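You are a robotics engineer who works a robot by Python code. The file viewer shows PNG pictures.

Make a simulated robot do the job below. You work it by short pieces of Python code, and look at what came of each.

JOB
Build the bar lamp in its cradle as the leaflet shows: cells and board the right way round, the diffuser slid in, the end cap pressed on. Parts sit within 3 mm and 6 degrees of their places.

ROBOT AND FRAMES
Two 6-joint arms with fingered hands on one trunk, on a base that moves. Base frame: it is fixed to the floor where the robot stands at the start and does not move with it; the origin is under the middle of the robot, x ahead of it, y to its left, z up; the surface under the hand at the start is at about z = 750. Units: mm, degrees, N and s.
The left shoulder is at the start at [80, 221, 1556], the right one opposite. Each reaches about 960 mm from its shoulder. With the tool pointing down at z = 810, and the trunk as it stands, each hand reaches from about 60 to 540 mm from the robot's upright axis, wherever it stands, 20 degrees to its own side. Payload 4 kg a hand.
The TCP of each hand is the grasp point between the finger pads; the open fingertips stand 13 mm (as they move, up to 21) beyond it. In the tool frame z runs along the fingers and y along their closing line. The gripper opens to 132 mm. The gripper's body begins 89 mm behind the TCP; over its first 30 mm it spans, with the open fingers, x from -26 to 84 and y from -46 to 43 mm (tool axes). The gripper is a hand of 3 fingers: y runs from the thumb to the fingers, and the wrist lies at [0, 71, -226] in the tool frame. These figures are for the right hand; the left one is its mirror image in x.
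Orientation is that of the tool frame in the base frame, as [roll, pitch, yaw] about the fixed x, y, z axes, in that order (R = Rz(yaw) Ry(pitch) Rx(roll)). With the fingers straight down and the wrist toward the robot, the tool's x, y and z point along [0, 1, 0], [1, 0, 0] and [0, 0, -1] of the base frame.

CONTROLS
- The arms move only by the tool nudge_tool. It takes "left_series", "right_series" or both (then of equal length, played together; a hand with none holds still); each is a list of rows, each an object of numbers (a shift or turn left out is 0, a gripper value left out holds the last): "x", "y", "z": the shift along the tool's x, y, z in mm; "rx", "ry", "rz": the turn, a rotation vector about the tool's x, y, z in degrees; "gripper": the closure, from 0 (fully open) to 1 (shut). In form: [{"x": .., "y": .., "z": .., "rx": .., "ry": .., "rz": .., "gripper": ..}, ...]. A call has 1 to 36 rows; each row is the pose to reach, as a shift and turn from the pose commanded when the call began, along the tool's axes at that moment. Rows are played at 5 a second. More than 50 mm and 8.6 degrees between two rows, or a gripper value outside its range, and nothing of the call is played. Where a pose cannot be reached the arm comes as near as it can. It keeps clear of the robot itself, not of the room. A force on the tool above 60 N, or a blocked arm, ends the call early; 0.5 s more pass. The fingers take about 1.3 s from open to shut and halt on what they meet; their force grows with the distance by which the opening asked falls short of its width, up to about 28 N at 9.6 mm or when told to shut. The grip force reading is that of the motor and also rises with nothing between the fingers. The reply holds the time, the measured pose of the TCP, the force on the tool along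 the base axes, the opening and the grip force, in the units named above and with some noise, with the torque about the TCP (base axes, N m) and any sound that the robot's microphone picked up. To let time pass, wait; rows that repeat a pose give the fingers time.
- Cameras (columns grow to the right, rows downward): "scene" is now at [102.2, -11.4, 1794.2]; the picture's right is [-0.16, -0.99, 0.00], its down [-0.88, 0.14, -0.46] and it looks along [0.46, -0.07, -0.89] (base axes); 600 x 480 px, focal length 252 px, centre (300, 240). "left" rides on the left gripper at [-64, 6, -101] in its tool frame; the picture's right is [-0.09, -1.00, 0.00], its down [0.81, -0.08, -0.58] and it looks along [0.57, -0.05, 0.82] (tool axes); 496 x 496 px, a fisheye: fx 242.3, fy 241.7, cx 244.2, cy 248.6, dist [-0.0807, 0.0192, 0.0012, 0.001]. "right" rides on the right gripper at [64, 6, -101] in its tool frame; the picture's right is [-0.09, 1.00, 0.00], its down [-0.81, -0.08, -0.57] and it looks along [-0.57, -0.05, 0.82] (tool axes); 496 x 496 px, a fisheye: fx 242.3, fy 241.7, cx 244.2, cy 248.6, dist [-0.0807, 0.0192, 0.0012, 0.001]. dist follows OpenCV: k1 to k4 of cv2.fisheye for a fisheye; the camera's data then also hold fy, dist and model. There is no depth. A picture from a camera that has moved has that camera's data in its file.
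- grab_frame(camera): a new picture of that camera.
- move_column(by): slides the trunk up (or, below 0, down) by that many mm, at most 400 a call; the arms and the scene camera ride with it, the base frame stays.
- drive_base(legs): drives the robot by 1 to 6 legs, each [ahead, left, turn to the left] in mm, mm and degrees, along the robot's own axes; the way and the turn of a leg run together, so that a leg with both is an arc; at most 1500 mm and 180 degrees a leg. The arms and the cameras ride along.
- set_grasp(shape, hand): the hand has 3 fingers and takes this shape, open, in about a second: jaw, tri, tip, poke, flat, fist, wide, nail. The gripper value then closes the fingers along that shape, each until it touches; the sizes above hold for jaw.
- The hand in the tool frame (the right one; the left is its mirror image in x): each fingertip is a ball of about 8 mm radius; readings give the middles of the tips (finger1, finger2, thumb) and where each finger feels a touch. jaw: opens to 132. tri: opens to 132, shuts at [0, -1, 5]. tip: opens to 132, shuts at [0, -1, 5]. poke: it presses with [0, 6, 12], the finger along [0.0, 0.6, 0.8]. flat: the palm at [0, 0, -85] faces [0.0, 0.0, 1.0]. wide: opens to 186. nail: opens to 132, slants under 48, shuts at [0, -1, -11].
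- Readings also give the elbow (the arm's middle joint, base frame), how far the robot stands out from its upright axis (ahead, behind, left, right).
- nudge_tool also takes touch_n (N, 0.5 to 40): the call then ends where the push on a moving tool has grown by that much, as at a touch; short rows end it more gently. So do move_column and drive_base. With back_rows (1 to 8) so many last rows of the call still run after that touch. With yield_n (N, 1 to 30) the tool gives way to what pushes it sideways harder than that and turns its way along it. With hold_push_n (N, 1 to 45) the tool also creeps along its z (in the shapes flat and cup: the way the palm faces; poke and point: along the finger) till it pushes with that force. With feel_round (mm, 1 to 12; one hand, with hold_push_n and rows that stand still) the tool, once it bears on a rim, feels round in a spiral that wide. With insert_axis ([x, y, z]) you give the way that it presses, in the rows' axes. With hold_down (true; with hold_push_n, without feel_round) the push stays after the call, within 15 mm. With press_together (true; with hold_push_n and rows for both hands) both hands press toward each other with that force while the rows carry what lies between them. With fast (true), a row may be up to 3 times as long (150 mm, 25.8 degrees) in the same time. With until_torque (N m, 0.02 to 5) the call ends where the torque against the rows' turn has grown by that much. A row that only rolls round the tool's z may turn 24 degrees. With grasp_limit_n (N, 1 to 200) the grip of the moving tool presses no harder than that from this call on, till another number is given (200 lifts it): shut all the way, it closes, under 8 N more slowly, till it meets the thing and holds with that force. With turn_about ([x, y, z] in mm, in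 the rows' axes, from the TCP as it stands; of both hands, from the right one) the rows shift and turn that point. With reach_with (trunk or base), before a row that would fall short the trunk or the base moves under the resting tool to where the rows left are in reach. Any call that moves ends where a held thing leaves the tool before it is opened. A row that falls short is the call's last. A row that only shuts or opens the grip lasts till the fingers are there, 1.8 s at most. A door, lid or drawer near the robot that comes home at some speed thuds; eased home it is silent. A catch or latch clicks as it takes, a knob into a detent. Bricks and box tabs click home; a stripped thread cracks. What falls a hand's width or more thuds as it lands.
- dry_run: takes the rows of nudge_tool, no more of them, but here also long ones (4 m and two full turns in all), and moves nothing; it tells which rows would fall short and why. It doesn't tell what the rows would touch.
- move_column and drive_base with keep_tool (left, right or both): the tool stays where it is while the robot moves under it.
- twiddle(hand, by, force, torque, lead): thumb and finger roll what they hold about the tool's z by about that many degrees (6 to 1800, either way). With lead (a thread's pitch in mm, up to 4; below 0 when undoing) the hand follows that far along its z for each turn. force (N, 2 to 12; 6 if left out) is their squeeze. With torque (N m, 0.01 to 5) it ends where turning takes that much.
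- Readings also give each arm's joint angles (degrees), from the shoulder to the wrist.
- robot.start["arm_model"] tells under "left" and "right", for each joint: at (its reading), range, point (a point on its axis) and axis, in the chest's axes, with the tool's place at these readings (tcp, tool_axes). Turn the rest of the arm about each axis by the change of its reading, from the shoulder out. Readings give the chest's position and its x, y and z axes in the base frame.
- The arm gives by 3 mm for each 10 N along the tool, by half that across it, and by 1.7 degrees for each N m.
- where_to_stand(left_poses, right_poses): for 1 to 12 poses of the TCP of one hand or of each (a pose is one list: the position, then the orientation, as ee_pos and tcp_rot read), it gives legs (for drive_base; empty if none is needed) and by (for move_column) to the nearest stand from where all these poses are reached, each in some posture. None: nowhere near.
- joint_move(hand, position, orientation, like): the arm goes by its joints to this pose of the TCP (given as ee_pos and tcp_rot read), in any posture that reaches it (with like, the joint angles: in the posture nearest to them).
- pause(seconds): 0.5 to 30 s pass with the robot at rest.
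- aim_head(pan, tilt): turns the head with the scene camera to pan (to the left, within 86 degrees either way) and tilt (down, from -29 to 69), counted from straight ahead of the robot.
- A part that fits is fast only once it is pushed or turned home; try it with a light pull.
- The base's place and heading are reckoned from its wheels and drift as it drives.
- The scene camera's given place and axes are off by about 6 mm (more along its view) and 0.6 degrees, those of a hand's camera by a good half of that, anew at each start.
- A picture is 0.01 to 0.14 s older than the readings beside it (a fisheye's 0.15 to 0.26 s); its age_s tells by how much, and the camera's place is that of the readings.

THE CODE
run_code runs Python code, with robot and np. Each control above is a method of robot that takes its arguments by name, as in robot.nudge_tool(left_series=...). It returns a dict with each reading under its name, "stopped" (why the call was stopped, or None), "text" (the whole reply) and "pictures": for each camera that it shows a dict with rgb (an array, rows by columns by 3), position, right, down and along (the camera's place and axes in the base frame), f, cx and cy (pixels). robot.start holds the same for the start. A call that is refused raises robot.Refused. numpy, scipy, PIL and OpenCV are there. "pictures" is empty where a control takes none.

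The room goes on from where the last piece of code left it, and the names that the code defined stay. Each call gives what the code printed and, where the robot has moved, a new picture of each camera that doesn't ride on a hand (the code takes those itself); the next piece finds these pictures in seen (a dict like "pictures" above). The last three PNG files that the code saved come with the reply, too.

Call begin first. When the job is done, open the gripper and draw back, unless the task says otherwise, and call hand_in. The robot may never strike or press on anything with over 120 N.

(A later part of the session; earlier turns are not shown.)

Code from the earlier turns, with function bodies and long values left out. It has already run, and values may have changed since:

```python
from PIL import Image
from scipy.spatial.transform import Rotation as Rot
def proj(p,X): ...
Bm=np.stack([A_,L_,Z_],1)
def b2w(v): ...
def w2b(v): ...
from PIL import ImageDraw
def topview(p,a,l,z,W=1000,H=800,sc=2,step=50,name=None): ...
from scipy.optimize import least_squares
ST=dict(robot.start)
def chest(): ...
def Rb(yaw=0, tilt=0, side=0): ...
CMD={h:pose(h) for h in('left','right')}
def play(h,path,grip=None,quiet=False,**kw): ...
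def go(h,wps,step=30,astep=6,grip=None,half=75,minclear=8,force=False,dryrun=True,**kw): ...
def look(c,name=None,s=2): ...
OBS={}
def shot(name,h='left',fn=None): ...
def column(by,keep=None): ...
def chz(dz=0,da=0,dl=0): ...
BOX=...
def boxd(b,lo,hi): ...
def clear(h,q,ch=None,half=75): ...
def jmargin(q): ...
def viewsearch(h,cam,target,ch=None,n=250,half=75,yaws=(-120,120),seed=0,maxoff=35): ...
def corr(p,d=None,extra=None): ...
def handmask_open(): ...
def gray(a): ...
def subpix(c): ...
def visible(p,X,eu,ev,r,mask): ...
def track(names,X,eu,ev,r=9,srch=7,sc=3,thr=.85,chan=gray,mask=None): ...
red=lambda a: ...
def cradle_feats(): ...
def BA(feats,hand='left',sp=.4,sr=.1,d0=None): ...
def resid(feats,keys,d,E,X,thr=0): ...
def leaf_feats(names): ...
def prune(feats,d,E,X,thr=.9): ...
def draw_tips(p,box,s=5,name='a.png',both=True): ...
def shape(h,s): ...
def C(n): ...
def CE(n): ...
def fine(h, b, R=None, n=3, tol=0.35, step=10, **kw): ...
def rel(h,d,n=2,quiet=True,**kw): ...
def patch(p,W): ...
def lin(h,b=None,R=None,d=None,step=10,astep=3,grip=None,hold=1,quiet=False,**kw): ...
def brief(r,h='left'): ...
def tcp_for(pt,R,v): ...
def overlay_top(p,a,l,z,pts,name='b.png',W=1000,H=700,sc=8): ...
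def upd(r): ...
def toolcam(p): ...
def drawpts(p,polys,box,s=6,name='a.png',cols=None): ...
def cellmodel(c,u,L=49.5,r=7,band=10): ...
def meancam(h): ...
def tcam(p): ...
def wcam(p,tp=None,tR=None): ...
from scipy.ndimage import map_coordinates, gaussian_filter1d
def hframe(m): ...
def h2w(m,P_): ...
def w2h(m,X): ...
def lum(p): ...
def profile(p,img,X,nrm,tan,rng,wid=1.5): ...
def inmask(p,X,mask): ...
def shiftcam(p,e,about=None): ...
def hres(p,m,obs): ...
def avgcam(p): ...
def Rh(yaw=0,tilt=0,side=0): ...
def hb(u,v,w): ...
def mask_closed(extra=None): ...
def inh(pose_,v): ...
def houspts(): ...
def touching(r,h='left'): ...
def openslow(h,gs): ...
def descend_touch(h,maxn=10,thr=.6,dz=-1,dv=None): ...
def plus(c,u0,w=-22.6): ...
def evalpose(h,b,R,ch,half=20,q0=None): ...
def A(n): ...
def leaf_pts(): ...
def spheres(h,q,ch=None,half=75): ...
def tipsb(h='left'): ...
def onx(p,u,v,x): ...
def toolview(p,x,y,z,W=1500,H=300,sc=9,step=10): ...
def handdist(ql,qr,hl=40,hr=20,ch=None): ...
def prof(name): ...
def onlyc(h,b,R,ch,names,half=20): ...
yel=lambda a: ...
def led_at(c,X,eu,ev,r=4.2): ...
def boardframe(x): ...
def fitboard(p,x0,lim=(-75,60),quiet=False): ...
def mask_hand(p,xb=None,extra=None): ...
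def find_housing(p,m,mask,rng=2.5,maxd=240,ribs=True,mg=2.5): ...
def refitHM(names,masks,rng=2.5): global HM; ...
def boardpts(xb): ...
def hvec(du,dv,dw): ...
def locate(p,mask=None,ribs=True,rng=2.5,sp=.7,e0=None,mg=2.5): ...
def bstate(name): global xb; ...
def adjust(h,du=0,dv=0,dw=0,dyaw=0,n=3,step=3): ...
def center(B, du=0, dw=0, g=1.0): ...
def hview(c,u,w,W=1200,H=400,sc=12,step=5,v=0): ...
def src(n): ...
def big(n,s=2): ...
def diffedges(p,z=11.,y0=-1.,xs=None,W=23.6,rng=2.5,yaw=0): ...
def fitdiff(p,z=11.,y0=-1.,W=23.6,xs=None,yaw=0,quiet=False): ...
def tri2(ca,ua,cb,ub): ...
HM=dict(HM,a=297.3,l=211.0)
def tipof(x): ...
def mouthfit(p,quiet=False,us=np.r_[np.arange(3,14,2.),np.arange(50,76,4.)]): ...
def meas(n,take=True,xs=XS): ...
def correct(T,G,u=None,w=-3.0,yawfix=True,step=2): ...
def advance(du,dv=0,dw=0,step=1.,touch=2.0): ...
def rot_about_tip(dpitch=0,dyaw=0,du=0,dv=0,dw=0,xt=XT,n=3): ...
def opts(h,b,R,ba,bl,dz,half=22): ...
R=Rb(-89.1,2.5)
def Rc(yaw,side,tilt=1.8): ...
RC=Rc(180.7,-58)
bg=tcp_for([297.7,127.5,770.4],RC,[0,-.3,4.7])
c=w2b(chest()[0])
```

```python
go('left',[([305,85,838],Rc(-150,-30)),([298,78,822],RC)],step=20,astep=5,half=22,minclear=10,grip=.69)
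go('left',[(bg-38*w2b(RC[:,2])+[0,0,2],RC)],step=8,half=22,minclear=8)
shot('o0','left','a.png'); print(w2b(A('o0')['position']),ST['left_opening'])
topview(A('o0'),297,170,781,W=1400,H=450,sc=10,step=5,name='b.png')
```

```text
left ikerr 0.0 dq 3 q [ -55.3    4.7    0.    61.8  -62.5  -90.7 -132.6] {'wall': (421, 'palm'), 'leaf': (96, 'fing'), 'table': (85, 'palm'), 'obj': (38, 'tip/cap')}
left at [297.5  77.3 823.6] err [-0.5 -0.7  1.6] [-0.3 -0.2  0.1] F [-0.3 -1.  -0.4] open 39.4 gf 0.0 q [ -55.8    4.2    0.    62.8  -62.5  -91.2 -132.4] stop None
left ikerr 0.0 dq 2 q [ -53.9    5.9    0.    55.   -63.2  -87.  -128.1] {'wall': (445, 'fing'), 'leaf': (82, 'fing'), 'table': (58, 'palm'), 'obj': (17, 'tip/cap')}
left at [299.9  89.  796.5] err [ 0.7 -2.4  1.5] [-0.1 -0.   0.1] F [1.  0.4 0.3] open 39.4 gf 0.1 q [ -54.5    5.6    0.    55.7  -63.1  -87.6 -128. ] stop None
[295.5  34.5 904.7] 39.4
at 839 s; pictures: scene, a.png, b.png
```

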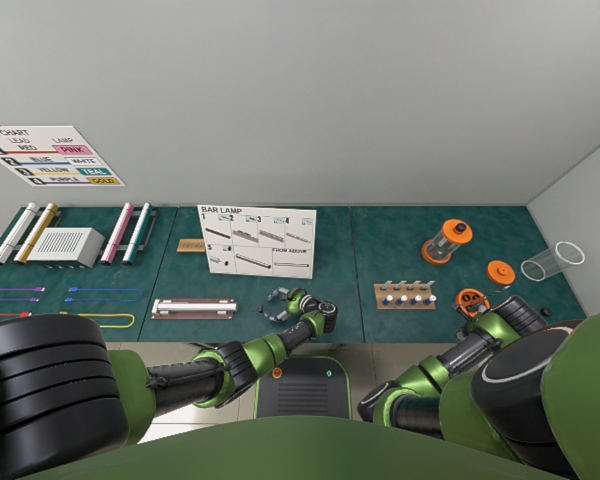

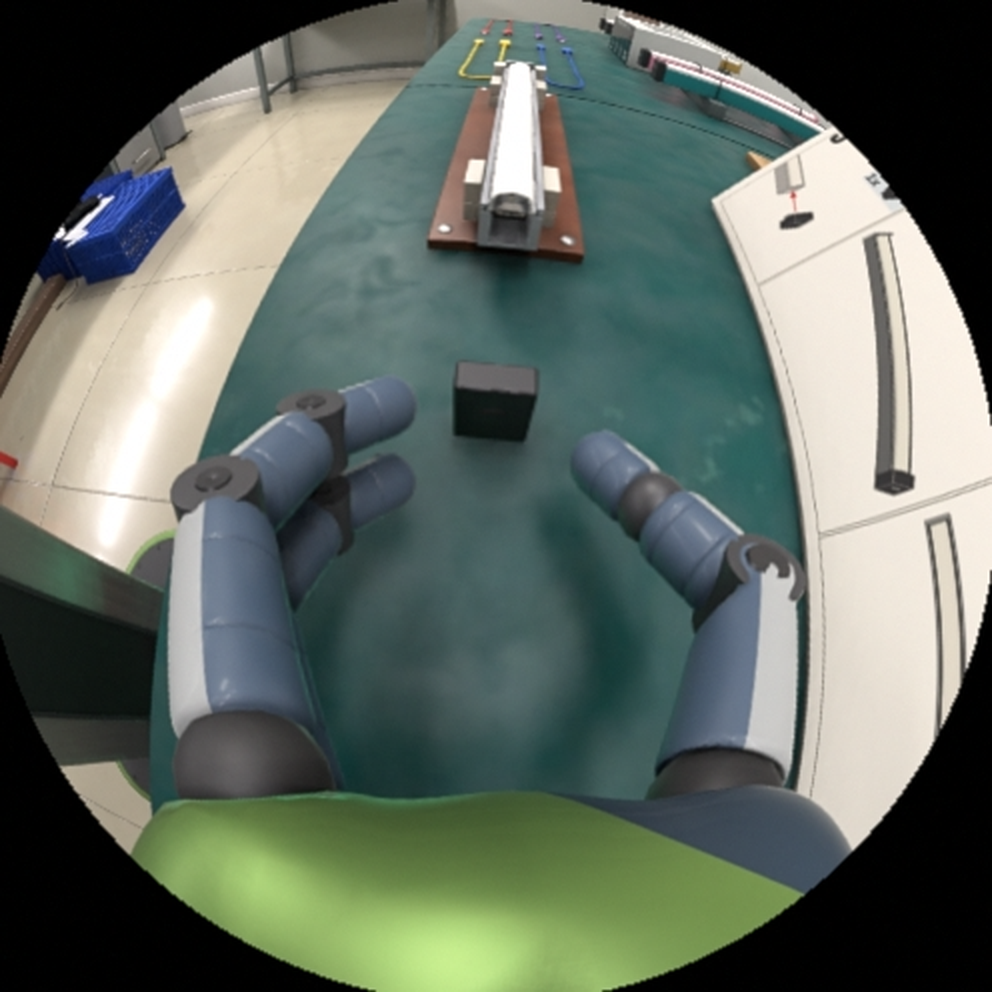

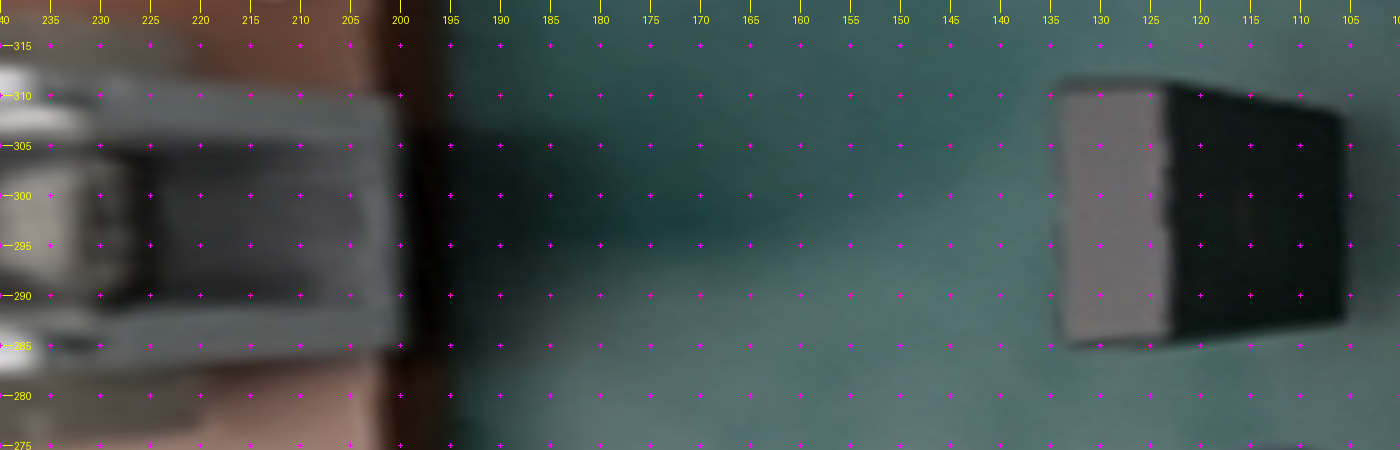

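```python
CW,CT,CH=26.7,11.7,30.9
def capR(x): return Bm@Rot.from_euler('zyx',x[3:6],degrees=True).as_matrix()   # cap axes: (a,l,z)-like, origin = body centre
def boxsegs():
    w,t,h=CW/2,CT/2,CH/2
    return {'topfar':([-w+2,t,h],[w-2,t,h]),'topnear':([-w+2,-t,h],[w-2,-t,h]),'bot':([-w+2,-t,-h],[w-2,-t,-h]),
            'tl':([-w,-t+1.5,h],[-w,t-1.5,h]),'tr':([w,-t+1.5,h],[w,t-1.5,h]),'l':([-w,-t,-h+2],[-w,-t,h-2]),'r':([w,-t,-h+2],[w,-t,h-2])}
def edgeobs(c,P0,P1,n,rng,mask=None,img=None,thr=2.0):
    img=c['rgb'].astype(np.float32) if img is None else img; out=[]
    for t in np.linspace(0,1,n):
        X=P0+(P1-P0)*t; u0=proj(c,X); d=proj(c,X+(P1-P0)*.01)-u0; d/=np.linalg.norm(d); nr=np.array([-d[1],d[0]])
        if mask is not None and not all(mask[int(round(q[1])),int(round(q[0]))] for q in(u0,u0+nr*2.5,u0-nr*2.5)): continue
        s=np.arange(-rng-1,rng+1.01,.1); uv=u0+s[:,None,None]*nr+np.linspace(-1.2,1.2,5)[None,:,None]*d
        I=np.stack([map_coordinates(img[...,k],[uv[...,1],uv[...,0]],order=3,mode='nearest').mean(1) for k in range(img.shape[2])],1)
        g=np.linalg.norm(gaussian_filter1d(I,4,axis=0,order=1),axis=1)[10:-10]*10; i=np.argmax(g)
        if 0<i<len(g)-1 and g[i]>thr: out.append((t,u0+nr*s[10+i],nr,g[i]))
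    return out
def fitsegs(c,segs,place,x0,sig,mask=None,rngs=(4,2.5,1.8),n=7):
    x=np.array(x0,float)
    for rng in rngs:
        ob={k:edgeobs(c,place(x,np.array(a,float)),place(x,np.array(b,float)),n,rng,mask) for k,(a,b) in segs.items()}
        def f(x):
            r=[]
            for k,(a,b) in segs.items():
                a=np.array(a,float); b=np.array(b,float)
                r+=[(proj(c,place(x,a+(b-a)*t))-uv)@nr/.3 for t,uv,nr,g in ob[k]]
            return np.r_[r,(x-np.array(x0))/np.array(sig)]
        s_=least_squares(f,x,loss='soft_l1'); x=s_.x
    return x,ob,np.sqrt(np.mean(s_.fun**2))
def drawsegs(c,segs,place,x,box,s=8,ob=None):
    im=Image.fromarray(c['rgb']).crop(box).resize(((box[2]-box[0])*s,(box[3]-box[1])*s),Image.BICUBIC); im=Image.fromarray((255*(np.array(im)/255.)**.7).astype(np.uint8)); d=ImageDraw.Draw(im)
    T=lambda uv:((uv[0]-box[0]+.5)*s,(uv[1]-box[1]+.5)*s)
    for k,(a,b) in segs.items():
        d.line([T(proj(c,place(x,np.array(a)+(np.array(b,float)-a)*t))) for t in np.linspace(0,1,8)],fill=(255,0,0))
        for o in (ob or {}).get(k,[]): q=T(o[1]); d.ellipse([q[0]-2,q[1]-2,q[0]+2,q[1]+2],fill=(255,255,0))
    return im
placecap=lambda x,P:b2w(x[:3])+capR(x)@P
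x,ob,rms=fitsegs(A('o0'),boxsegs(),placecap,[297.7,127.5,765.9,.5,0,0],[2,2,.6,2,.2,.2]); print(x.round(2).tolist(),rms)
drawsegs(A('o0'),boxsegs(),placecap,x,(205,165,290,235),ob=ob).save('a.png')
IGN=['cap']
bg=tcp_for([x[0],x[1],770.4],RC,[0,-.3,4.7]); bias=w2b(OBS['o0']['tool'][0]-CMD['left'][0]); print(bg,bias)
r=lin('left',bg+[0,0,3]-bias*.7,RC,step=3,touch_n=3); print(tipsb())
shot('o1','left','b.png')
x,ob,rms=fitsegs(A('o1'),boxsegs(),placecap,[297.7,127.5,765.9,.5,0,0],[2,2,.6,2,.2,.2]); print(x.round(2).tolist(),rms)
drawsegs(A('o1'),boxsegs(),placecap,x,(195,165,300,265),ob=ob).save('c.png')
```

```text
[298.17, 131.52, 761.33, 0.23, 0.0, -0.36] 2.52090409115551
[298.1 127.5 772.9] [ 0.5 -2.1  1.3]
left at [297.5 127.9 775.4] err [-0.3 -1.1  0.4] [-0.1 -0.   0.1] F [-0.3 -1.1  0. ] open 39.4 gf 0.0 q [ -50.7    2.7    0.    55.   -65.1  -83.2 -126.2] stop None
[[268.3 137.4 782.8]
 [268.4 126.  762.3]
 [326.3 132.6 772.6]]
[297.85, 131.51, 758.61, 0.44, 0.0, -1.02] 2.8132879798139467
at 843 s; pictures: scene, a.png, b.png, c.png
```

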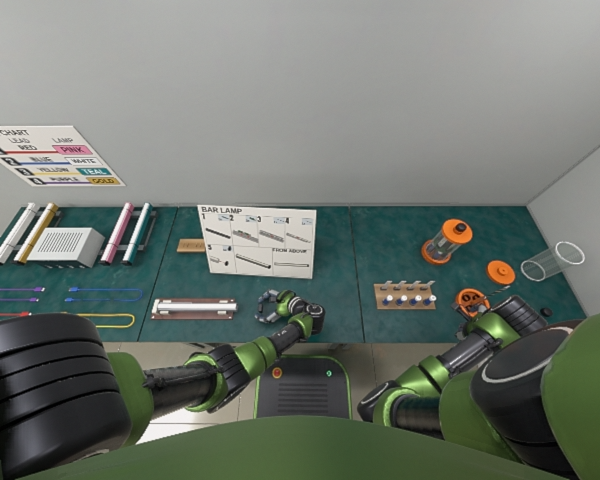

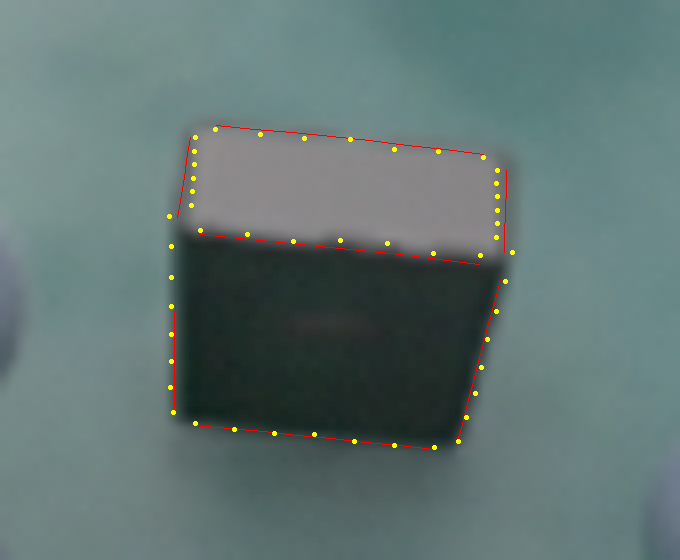

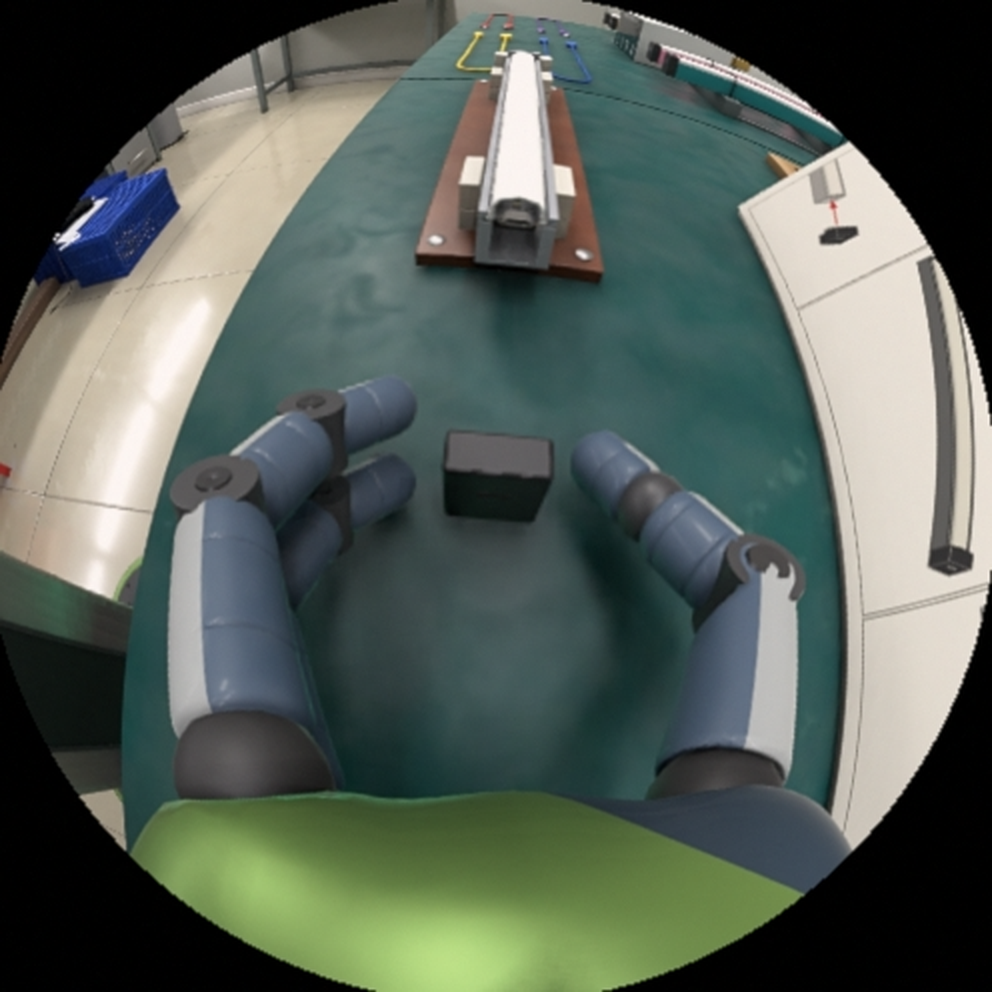

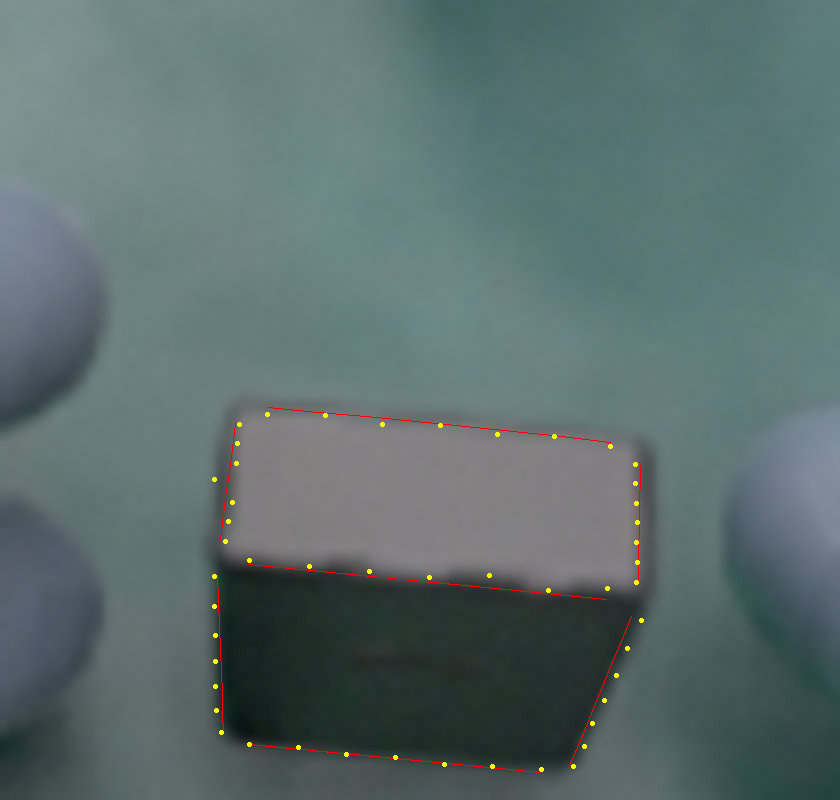

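```python
def boxsegs(bv=.85):
    w,t,h=CW/2,CT/2,CH/2
    return {'topfar':([-w+3,t-bv,h],[w-3,t-bv,h]),'topnear':([-w+3,-t+bv,h],[w-3,-t+bv,h]),'bot':([-w+3,-t+.2,-h+.5],[w-3,-t+.2,-h+.5]),
            'tl':([-w+bv,-t+2,h],[-w+bv,t-2,h]),'tr':([w-bv,-t+2,h],[w-bv,t-2,h]),'l':([-w,-t+.6,-h+3],[-w,-t+.6,h-3]),'r':([w,-t+.6,-h+3],[w,-t+.6,h-3])}
for n in('o0','o1'):
    x,ob,rms=fitsegs(A(n),boxsegs(),placecap,[297.7,127.8,765.9,.5,0,0],[2,2,1,2,.2,.2]); print(n,x.round(2).tolist(),rms.round(2))
drawsegs(A('o1'),boxsegs(),placecap,x,(205,200,295,270),ob=ob,s=10).save('c.png')
print(w2b(OBS['o1']['tool'][0]+OBS['o1']['tool'][1]@np.array([0,-.3,4.7])))
```

```text
o0 [298.09, 129.13, 764.63, 0.91, -0.03, -0.02] 0.84
o1 [297.72, 129.06, 763.82, 1.26, 0.04, 0.0] 0.93
[297.5 132.  772.9]
at 843 s; pictures: c.png
```

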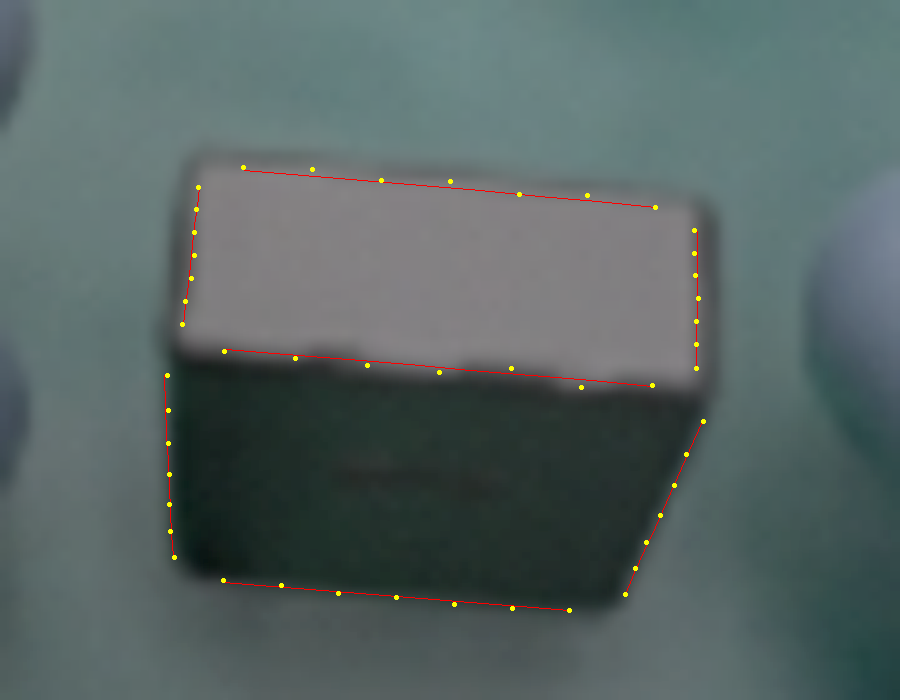

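```python
CW=26.3
lin('left',d=[.3,-3.9,-1],step=1.5,quiet=True)
r=lin('left',d=[0,0,-1.5],step=.75,touch_n=2,hold=2); brief(r)
shot('o2','left','b.png')
x,ob,rms=fitsegs(A('o2'),boxsegs(),placecap,[297.7,128.1,765.9,.8,0,0],[2,2,.5,2,.2,.2]); print(x.round(2).tolist(),rms.round(2))
tp,tR=OBS['o2']['tool']
for v in([-12,20,5.3],[12,20,5.3],[0,-20,4]): print(w2b(tp+tR@np.array(v))-x[:3])
```

```text
left at [296.8 123.  772.3] err [-1.3 -2.1 -0.2] [-0.1 -0.   0.1] F [ 0.1 -0.4  0. ] open 39.4 gf 0.1 q [ -51.2    3.7    0.    53.3  -64.9  -83.2 -125.4] stop None
[296.8 123.  772.3] F [ 0.1 -0.4  0. ] T [-0.01, 0.01, -0.02] {'mean force': [-0.53, -0.09, -0.06], 'opening': 39.4, 'grip_force': 0.1, 'fingertips': [[-11.5, 28.9, 5.3], [11.9, 28.9, 6.6], [0.1, -29.0, 4.2]]} {"left joints allow a turn about the tool's z of": [40.0, -30.0]} None
[297.89, 127.75, 765.77, 1.23, -0.01, 0.18] 0.74
[-21.4   5.3  14.2]
[-21.2  -7.4  -6.1]
[18.7 -0.5  4.1]
at 846 s; pictures: scene, b.png
```

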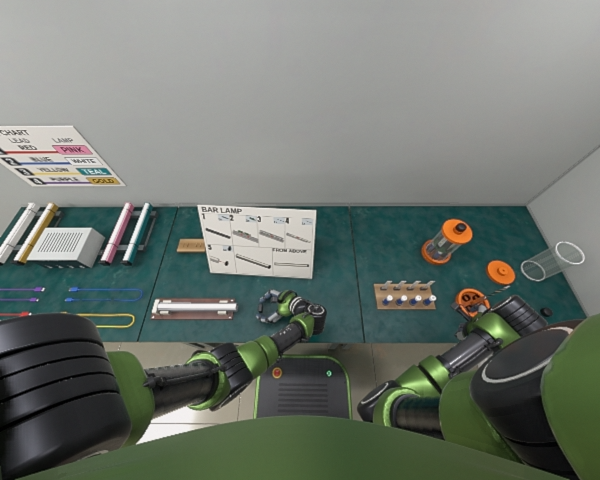

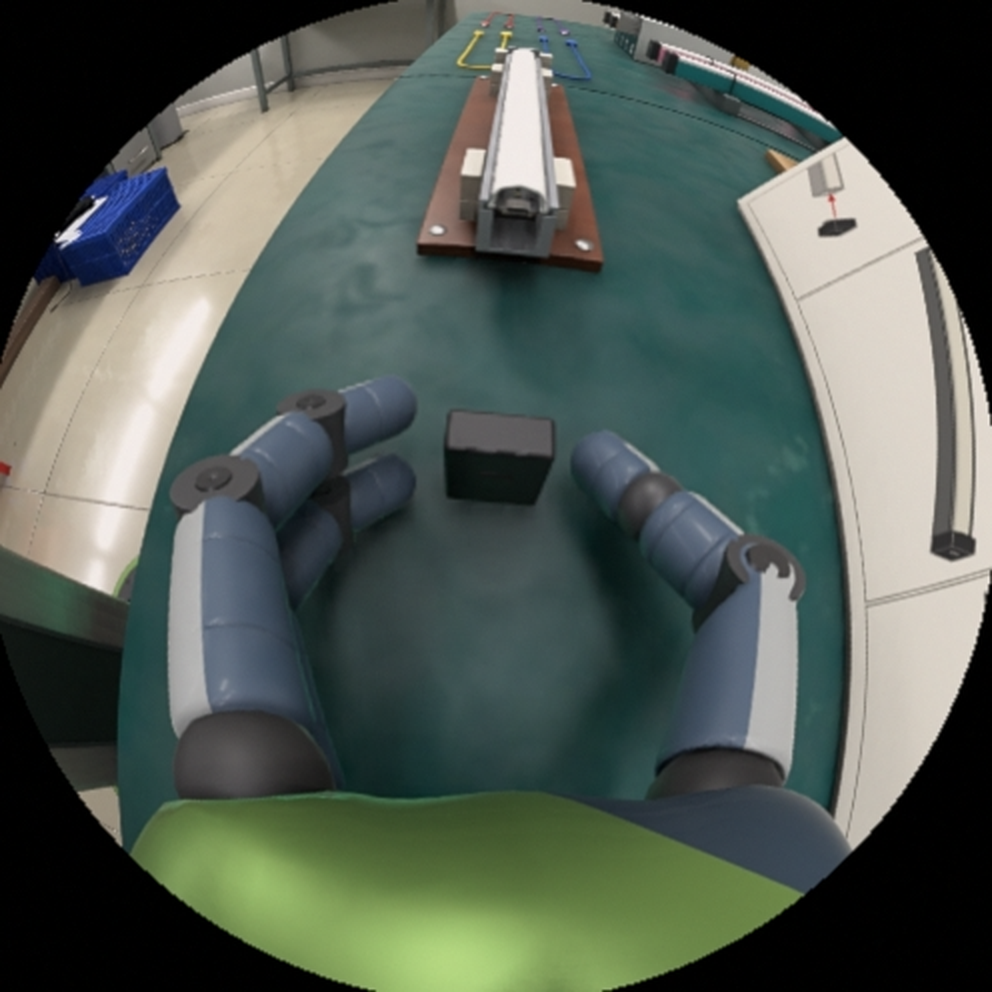

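```python
def capfit(n,x0=None,mask=None,sig=None,quiet=False):
    p=OBS[n]; c=wcam(p); tp,tR=p['tool']
    x,ob,rms=fitsegs(c,boxsegs(),placecap,x0,sig or [2,2,.7,2,.2,.2],mask=mask)
    pt=tR.T@(b2w(x[:3])-tp); Rt=tR.T@capR(x)
    if not quiet: print(n,'cap',x.round(2).tolist(),'rms',rms.round(2),'in tool',pt.round(2).tolist(),'balls',[w2b(tR@(np.array(v)-pt)).round(1).tolist() for v in([-12,20,5.3],[12,20,5.3],[0,-20,4])])
    return x,ob,pt,Rt
capfit('o2',[297.7,128.1,765.9,.8,0,0])
rel('left',[1.0,.7,0],n=3)
shot('o3'); x,ob,pt,Rt=capfit('o3',[297.7,128.1,765.9,.8,0,0]); brief(ST)
```

```text
o2 cap [297.01, 127.94, 765.54, 1.25, 0.03, 0.19] rms 0.74 in tool [3.12, -0.54, 7.73] balls [[-20.5, 5.1, 14.4], [-20.4, -7.6, -5.9], [19.6, -0.7, 4.3]]
o3 cap [297.91, 129.2, 766.11, 1.59, 0.11, 0.17] rms 0.91 in tool [4.24, 0.82, 6.99] balls [[-19.2, 6.4, 15.0], [-19.0, -6.3, -5.4], [20.9, 0.6, 4.8]]
[299.  125.6 773.4] F [-0.  -0.6 -0.3] T [-0.01, 0.04, 0.0] {'mean force': [-0.05, -0.14, -0.12], 'opening': 39.4, 'grip_force': 0.0, 'fingertips': [[-11.5, 28.9, 5.3], [11.9, 28.9, 6.6], [0.1, -29.0, 4.2]]} {} None
at 848 s; pictures: scene
```

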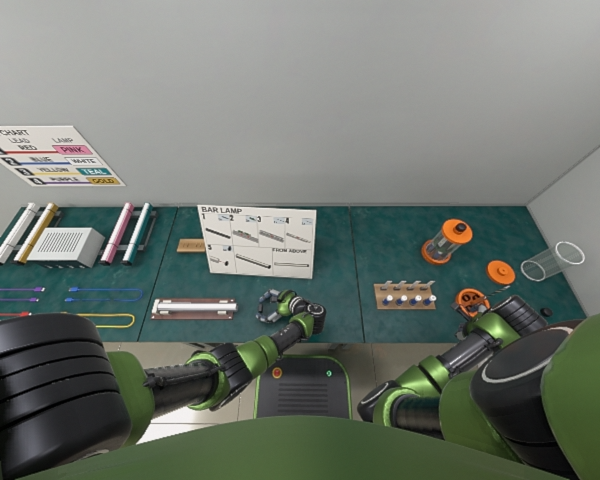

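```python
r=rel('left',[-.6,-.4,-1.0],n=4); brief(r)
shot('o4'); x,ob,pt,Rt=capfit('o4',[297.7,128.1,765.9,.8,0,0]); brief(ST)
```

```text
[299.  122.9 772.6] F [-0.2  0.1  0.3] T [-0.01, 0.02, 0.03] {'mean force': [-0.22, 0.06, 0.05], 'opening': 39.4, 'grip_force': 0.0, 'fingertips': [[-11.5, 28.9, 5.3], [11.9, 28.9, 6.6], [0.1, -29.0, 4.2]]} {"left joints allow a turn about the tool's z of": [40.0, -30.0]} None
o4 cap [298.05, 127.09, 767.01, 1.17, 0.05, 0.21] rms 0.87 in tool [2.61, 0.66, 6.58] balls [[-19.4, 5.9, 13.4], [-19.2, -6.9, -7.0], [20.7, 0.0, 3.2]]
[299.  122.9 772.7] F [ 0.7 -0.6  0.7] T [-0.01, 0.01, -0.01] {'mean force': [-0.07, 0.02, 0.09], 'opening': 39.4, 'grip_force': 0.0, 'fingertips': [[-11.5, 28.9, 5.3], [11.9, 28.9, 6.6], [0.1, -29.0, 4.2]]} {} None
at 849 s; pictures: scene
```

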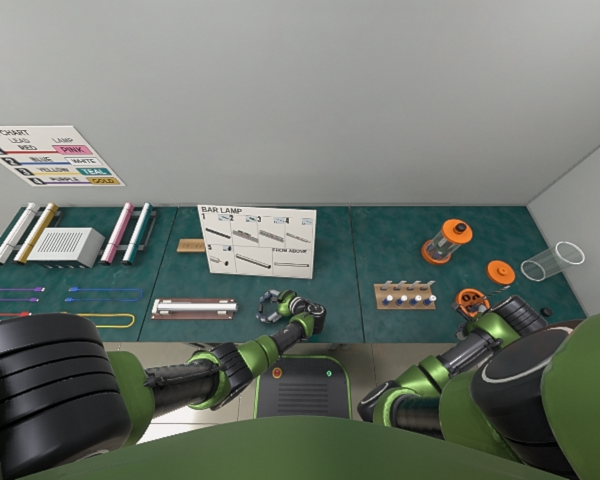

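```python
r=play('left',[CMD['left']]*11,grip=1.0,grasp_limit_n=5); brief(r)
shot('o5','left','a.png'); brief(ST)
MH=np.ones((496,496),np.uint8)
drawsegs(wcam(OBS['o5']),boxsegs(),placecap,x,(195,175,305,265),s=9).save('c.png')
```

```text
left at [299.  122.9 772.6] err [ 0.5 -2.5  1.1] [-0.1 -0.   0.1] F [-0.1 -0.8 -0.1] open 22.4 gf 4.9 q [ -51.     3.9    0.    52.9  -65.1  -82.9 -125.2] stop None
[299.  122.9 772.6] F [-0.1 -0.8 -0.1] T [-0.01, 0.02, 0.02] {'mean force': [0.04, -0.14, 0.06], 'opening': 22.4, 'grip_force': 4.9, 'fingertips': [[-11.9, 19.7, 4.9], [11.9, 19.8, 5.3], [0.1, -19.6, 4.2]], 'touch': [[-11.7, 13.9, 3.6], [10.8, 13.9, 5.7], [-0.1, -12.4, 4.1]]} {"left joints allow a turn about the tool's z of": [40.0, -30.0]} None
[299.  122.9 772.6] F [-0.1  0.1  0.2] T [0.01, 0.01, 0.01] {'mean force': [0.26, 0.25, 0.02], 'opening': 22.4, 'grip_force': 4.9, 'fingertips': [[-11.9, 19.7, 4.9], [11.9, 19.8, 5.3], [0.1, -19.6, 4.2]], 'touch': [[-11.2, 14.2, 3.9], [11.1, 13.8, 4.5], [0.2, -12.7, 3.9]]} {} None
at 853 s; pictures: scene, a.png, c.png
```

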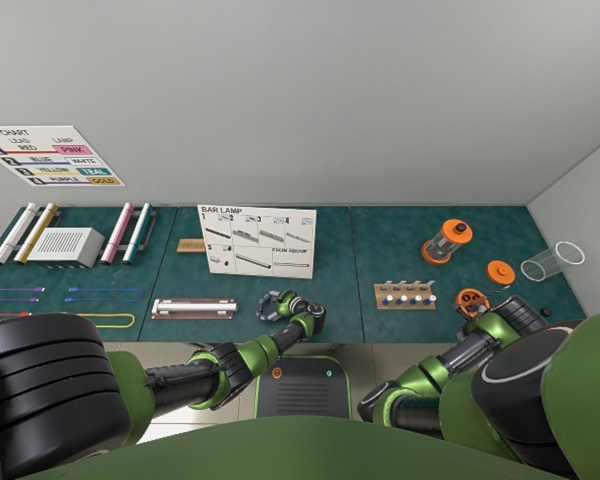

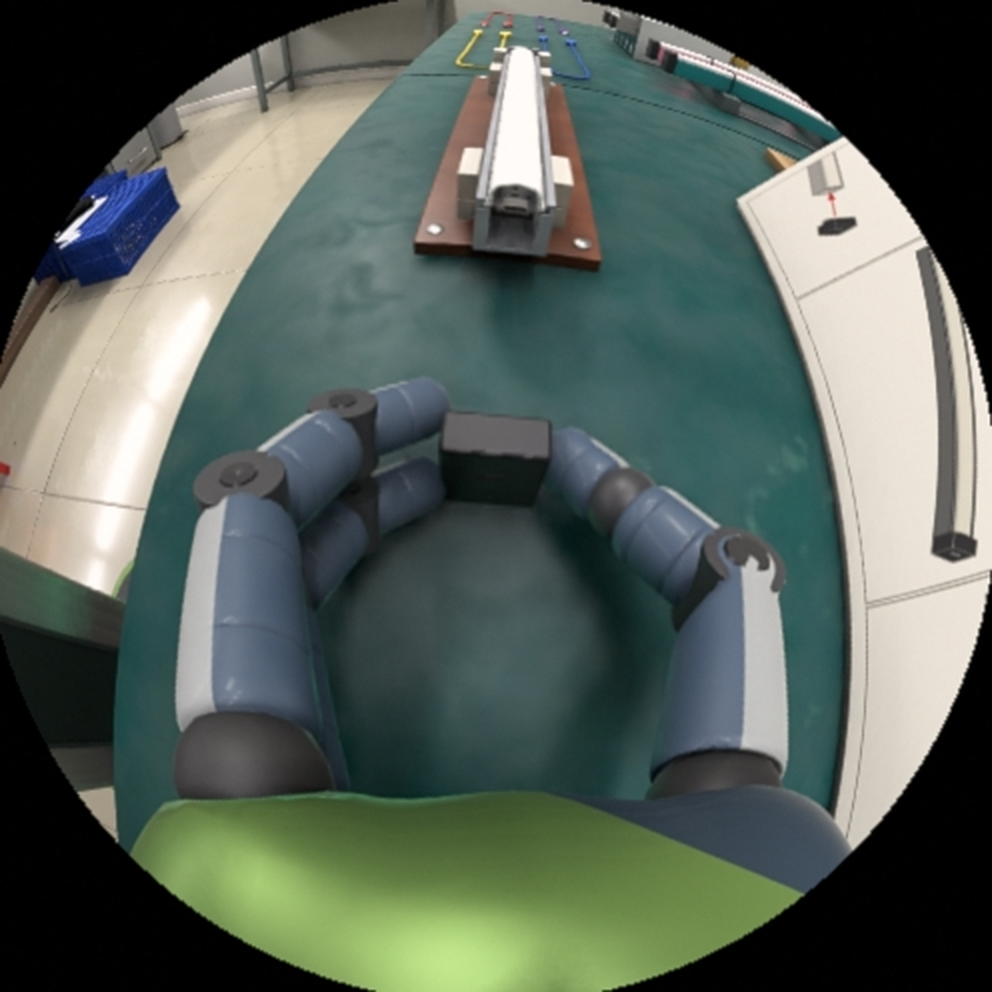

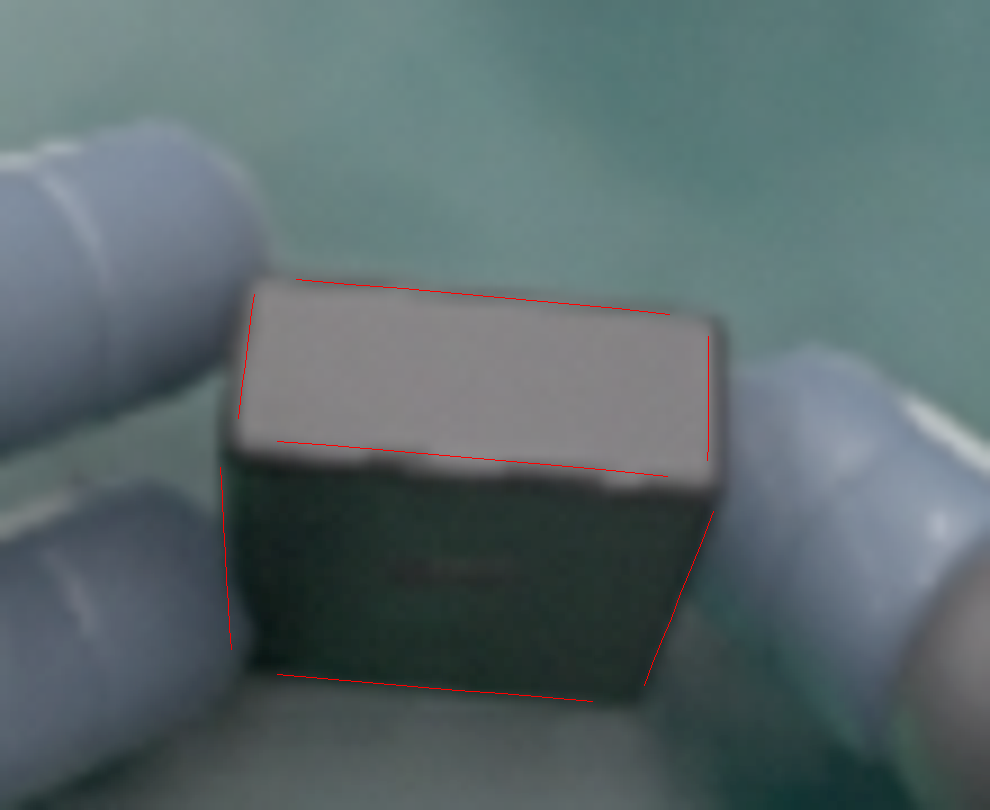

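```python
hw=13.55
HS={'el':([0,-hw,-23],[0,-hw,-3]),'er':([0,hw,-23],[0,hw,-3]),'bot':([0,-11,-25.1],[0,11,-25.1]),
    'rl':([3,-hw,0],[20,-hw,0]),'rr':([3,hw,0],[20,hw,0]),'rl2':([75,-hw,0],[200,-hw,0]),'rr2':([75,hw,0],[200,hw,0]),
    'll':([0,-12.6,0],[0,-11.2,0]),'lr':([0,11.2,0],[0,12.6,0])}
placeh=lambda x,P:h2w(dict(a=x[0],l=x[1],z=x[2],yaw=x[3]),P)
X=[]
for n in('o0','o1','o2','o3','o4','o5'):
    x,ob,rms=fitsegs(A(n),HS,placeh,[297,213.5,793.7,.87],[3,3,.8,1],n=5,rngs=(3,2,1.5)); print(n,x.round(2).tolist(),rms.round(2)); X.append(x)
drawsegs(A('o5'),HS,placeh,x,(205,40,310,145),s=9,ob=ob).save('c.png')
```

```text
o0 [297.4, 215.7, 794.14, 1.3] 0.67
o1 [296.89, 215.42, 793.79, 1.28] 0.83
o2 [297.1, 214.94, 793.73, 1.24] 0.89
o3 [297.3, 215.51, 794.3, 1.2] 0.9
o4 [297.39, 214.72, 794.83, 1.21] 0.88
o5 [297.38, 214.95, 794.64, 1.21] 0.91
at 853 s; pictures: c.png
```

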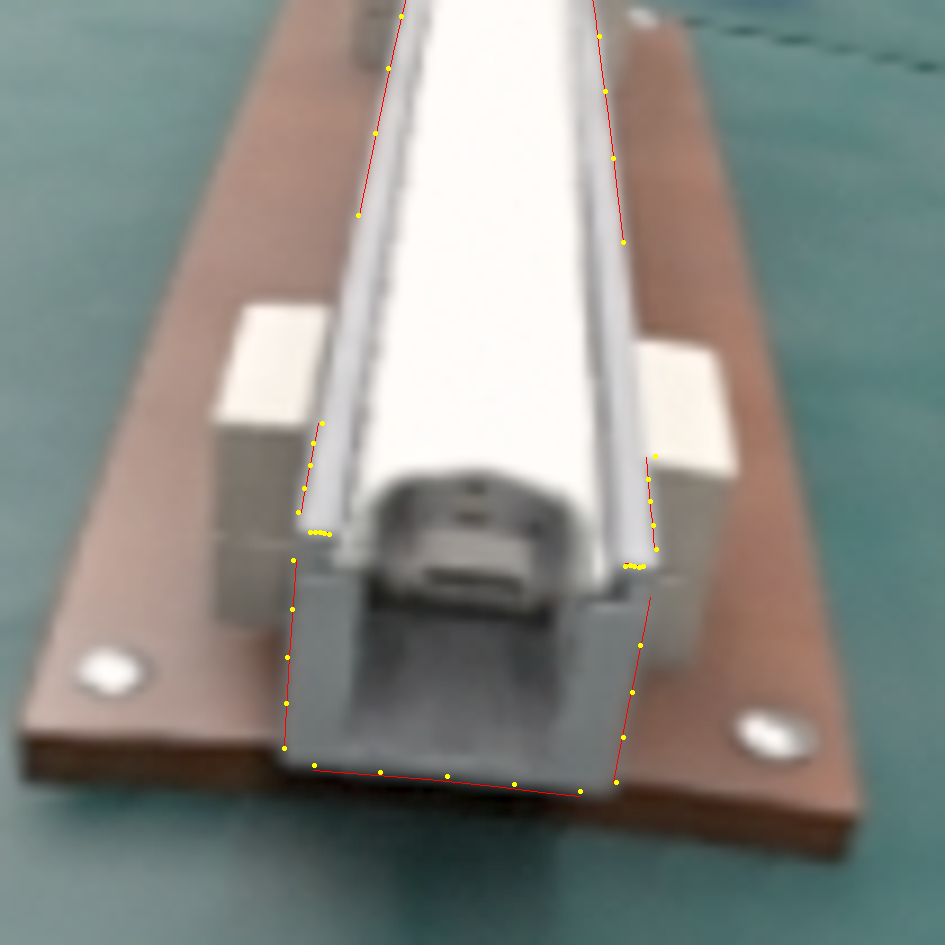

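```python
HM=dict(HM,a=297.25,l=215.2,z=794.2,yaw=1.24)
BOX.pop('cap',None); IGN=['housing']
lin('left',d=[0,0,6],step=1.5,quiet=True); shot('p0'); brief(ST)
lin('left',d=[0,0,13.3],step=3,quiet=True)
adjust('left',du=60,dv=1.2,step=6)
shot('p1','left','a.png'); brief(ST)
CS={k:v for k,v in boxsegs().items() if k in('topfar','topnear','bot','tl','tr')}; CS['r']=([CW/2,-CT/2+.6,-CH/2+2],[CW/2,-CT/2+.6,-2])
p=OBS['o5']; x5,ob,rms=fitsegs(wcam(p),CS,placecap,[298.05,127.09,767.01,1.17,0,0],[1,1,.3,2,.5,1.5]); print(x5.round(2).tolist(),rms)
PT=p['tool'][1].T@(b2w(x5[:3])-p['tool'][0]); RT=p['tool'][1].T@capR(x5)
def rel2(n,show=True,hs=None,take=False):
    if take: shot(n)
    p=OBS[n]; c=wcam(p); tp,tR=p['tool']
    x0=np.r_[w2b(tp+tR@PT),Rot.from_matrix(Bm.T@tR@RT).as_euler('zyx',degrees=True)]
    xc,ob,rms=fitsegs(c,CS,placecap,x0,[1,1,.3,2,1,2],rngs=(2.5,1.8))
    hs=HS if hs is None else hs
    xh,oh,rh=fitsegs(c,hs,placeh,[HM['a'],HM['l'],HM['z'],HM['yaw']],[1.2,1.2,.8,.3],n=5,rngs=(3,2,1.5))
    m=dict(a=xh[0],l=xh[1],z=xh[2],yaw=xh[3])
    f=w2h(m,placecap(xc,np.array([0,CT/2,-CH/2]))); g=w2h(m,placecap(xc,np.array([0,CT/2,CH/2])))
    print(n,'dcap',(xc-x0).round(2).tolist(),'rms',rms.round(2),rh.round(2),'hous',xh.round(2).tolist())
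    print('   inner face: bottom',f.round(2).tolist(),'top',g.round(2).tolist(),'yaw,roll,pitch',round(xc[3]-xh[3],2),xc[4:].round(2).tolist())
    if show:
        box=(185,45,325,265); im=drawsegs(c,hs,placeh,xh,box,s=5,ob=oh); im2=drawsegs(c,CS,placecap,xc,box,s=5,ob=ob)
        Image.fromarray(np.hstack([np.array(im),np.array(im2)])).save('c.png')
    return f,g,xc,xh
rel2('o5',False); rel2('p0',False); f,g,xc,xh=rel2('p1')
```

```text
[298.  124.9 776.9] F [ 0.3  0.2 -0.1] T [-0.02, -0.01, -0.03] {'mean force': [-0.12, -0.2, -0.16], 'opening': 22.4, 'grip_force': 4.9, 'fingertips': [[-11.9, 19.7, 4.9], [11.9, 19.8, 5.3], [0.1, -19.6, 4.2]], 'touch': [[-11.0, 14.7, 3.2], [12.0, 13.4, 5.4], [-0.2, -13.2, 3.8]]} {} None
[297.3 184.5 790.3] F [-0.7  0.2 -0.6] T [-0.04, -0.01, 0.01] {'mean force': [0.13, -0.18, 0.13], 'opening': 22.4, 'grip_force': 4.8, 'fingertips': [[-11.9, 19.7, 4.9], [11.9, 19.8, 5.3], [0.1, -19.6, 4.2]], 'touch': [[-10.7, 13.8, 3.8], [11.0, 14.0, 4.7], [0.2, -12.5, 4.1]]} {} None
[298.17, 126.38, 767.57, 1.59, -0.15, 0.7] 0.9966814590300965
o5 dcap [-0.02, -0.1, 0.19, 0.01, 0.03, 0.07] rms 0.93 0.89 hous [297.27, 214.52, 794.71, 1.25]
   inner face: bottom [-82.19, -1.04, -42.31] top [-82.6, -1.12, -11.42] yaw,roll,pitch 0.35 [-0.12, 0.77]
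p0 dcap [-0.05, -0.15, 0.21, -0.03, 0.19, -0.08] rms 0.97 0.83 hous [296.88, 215.92, 793.42, 1.3]
   inner face: bottom [-81.73, -1.73, -36.72] top [-82.07, -1.72, -5.82] yaw,roll,pitch 0.26 [0.04, 0.61]
p1 dcap [-0.09, -0.1, 0.58, -0.54, 0.23, -0.22] rms 1.21 1.39 hous [296.89, 214.09, 794.71, 1.29]
   inner face: bottom [-20.31, -1.06, -24.25] top [-20.57, -1.02, 6.65] yaw,roll,pitch -0.24 [0.08, 0.48]
at 861 s; pictures: scene, a.png, c.png
```

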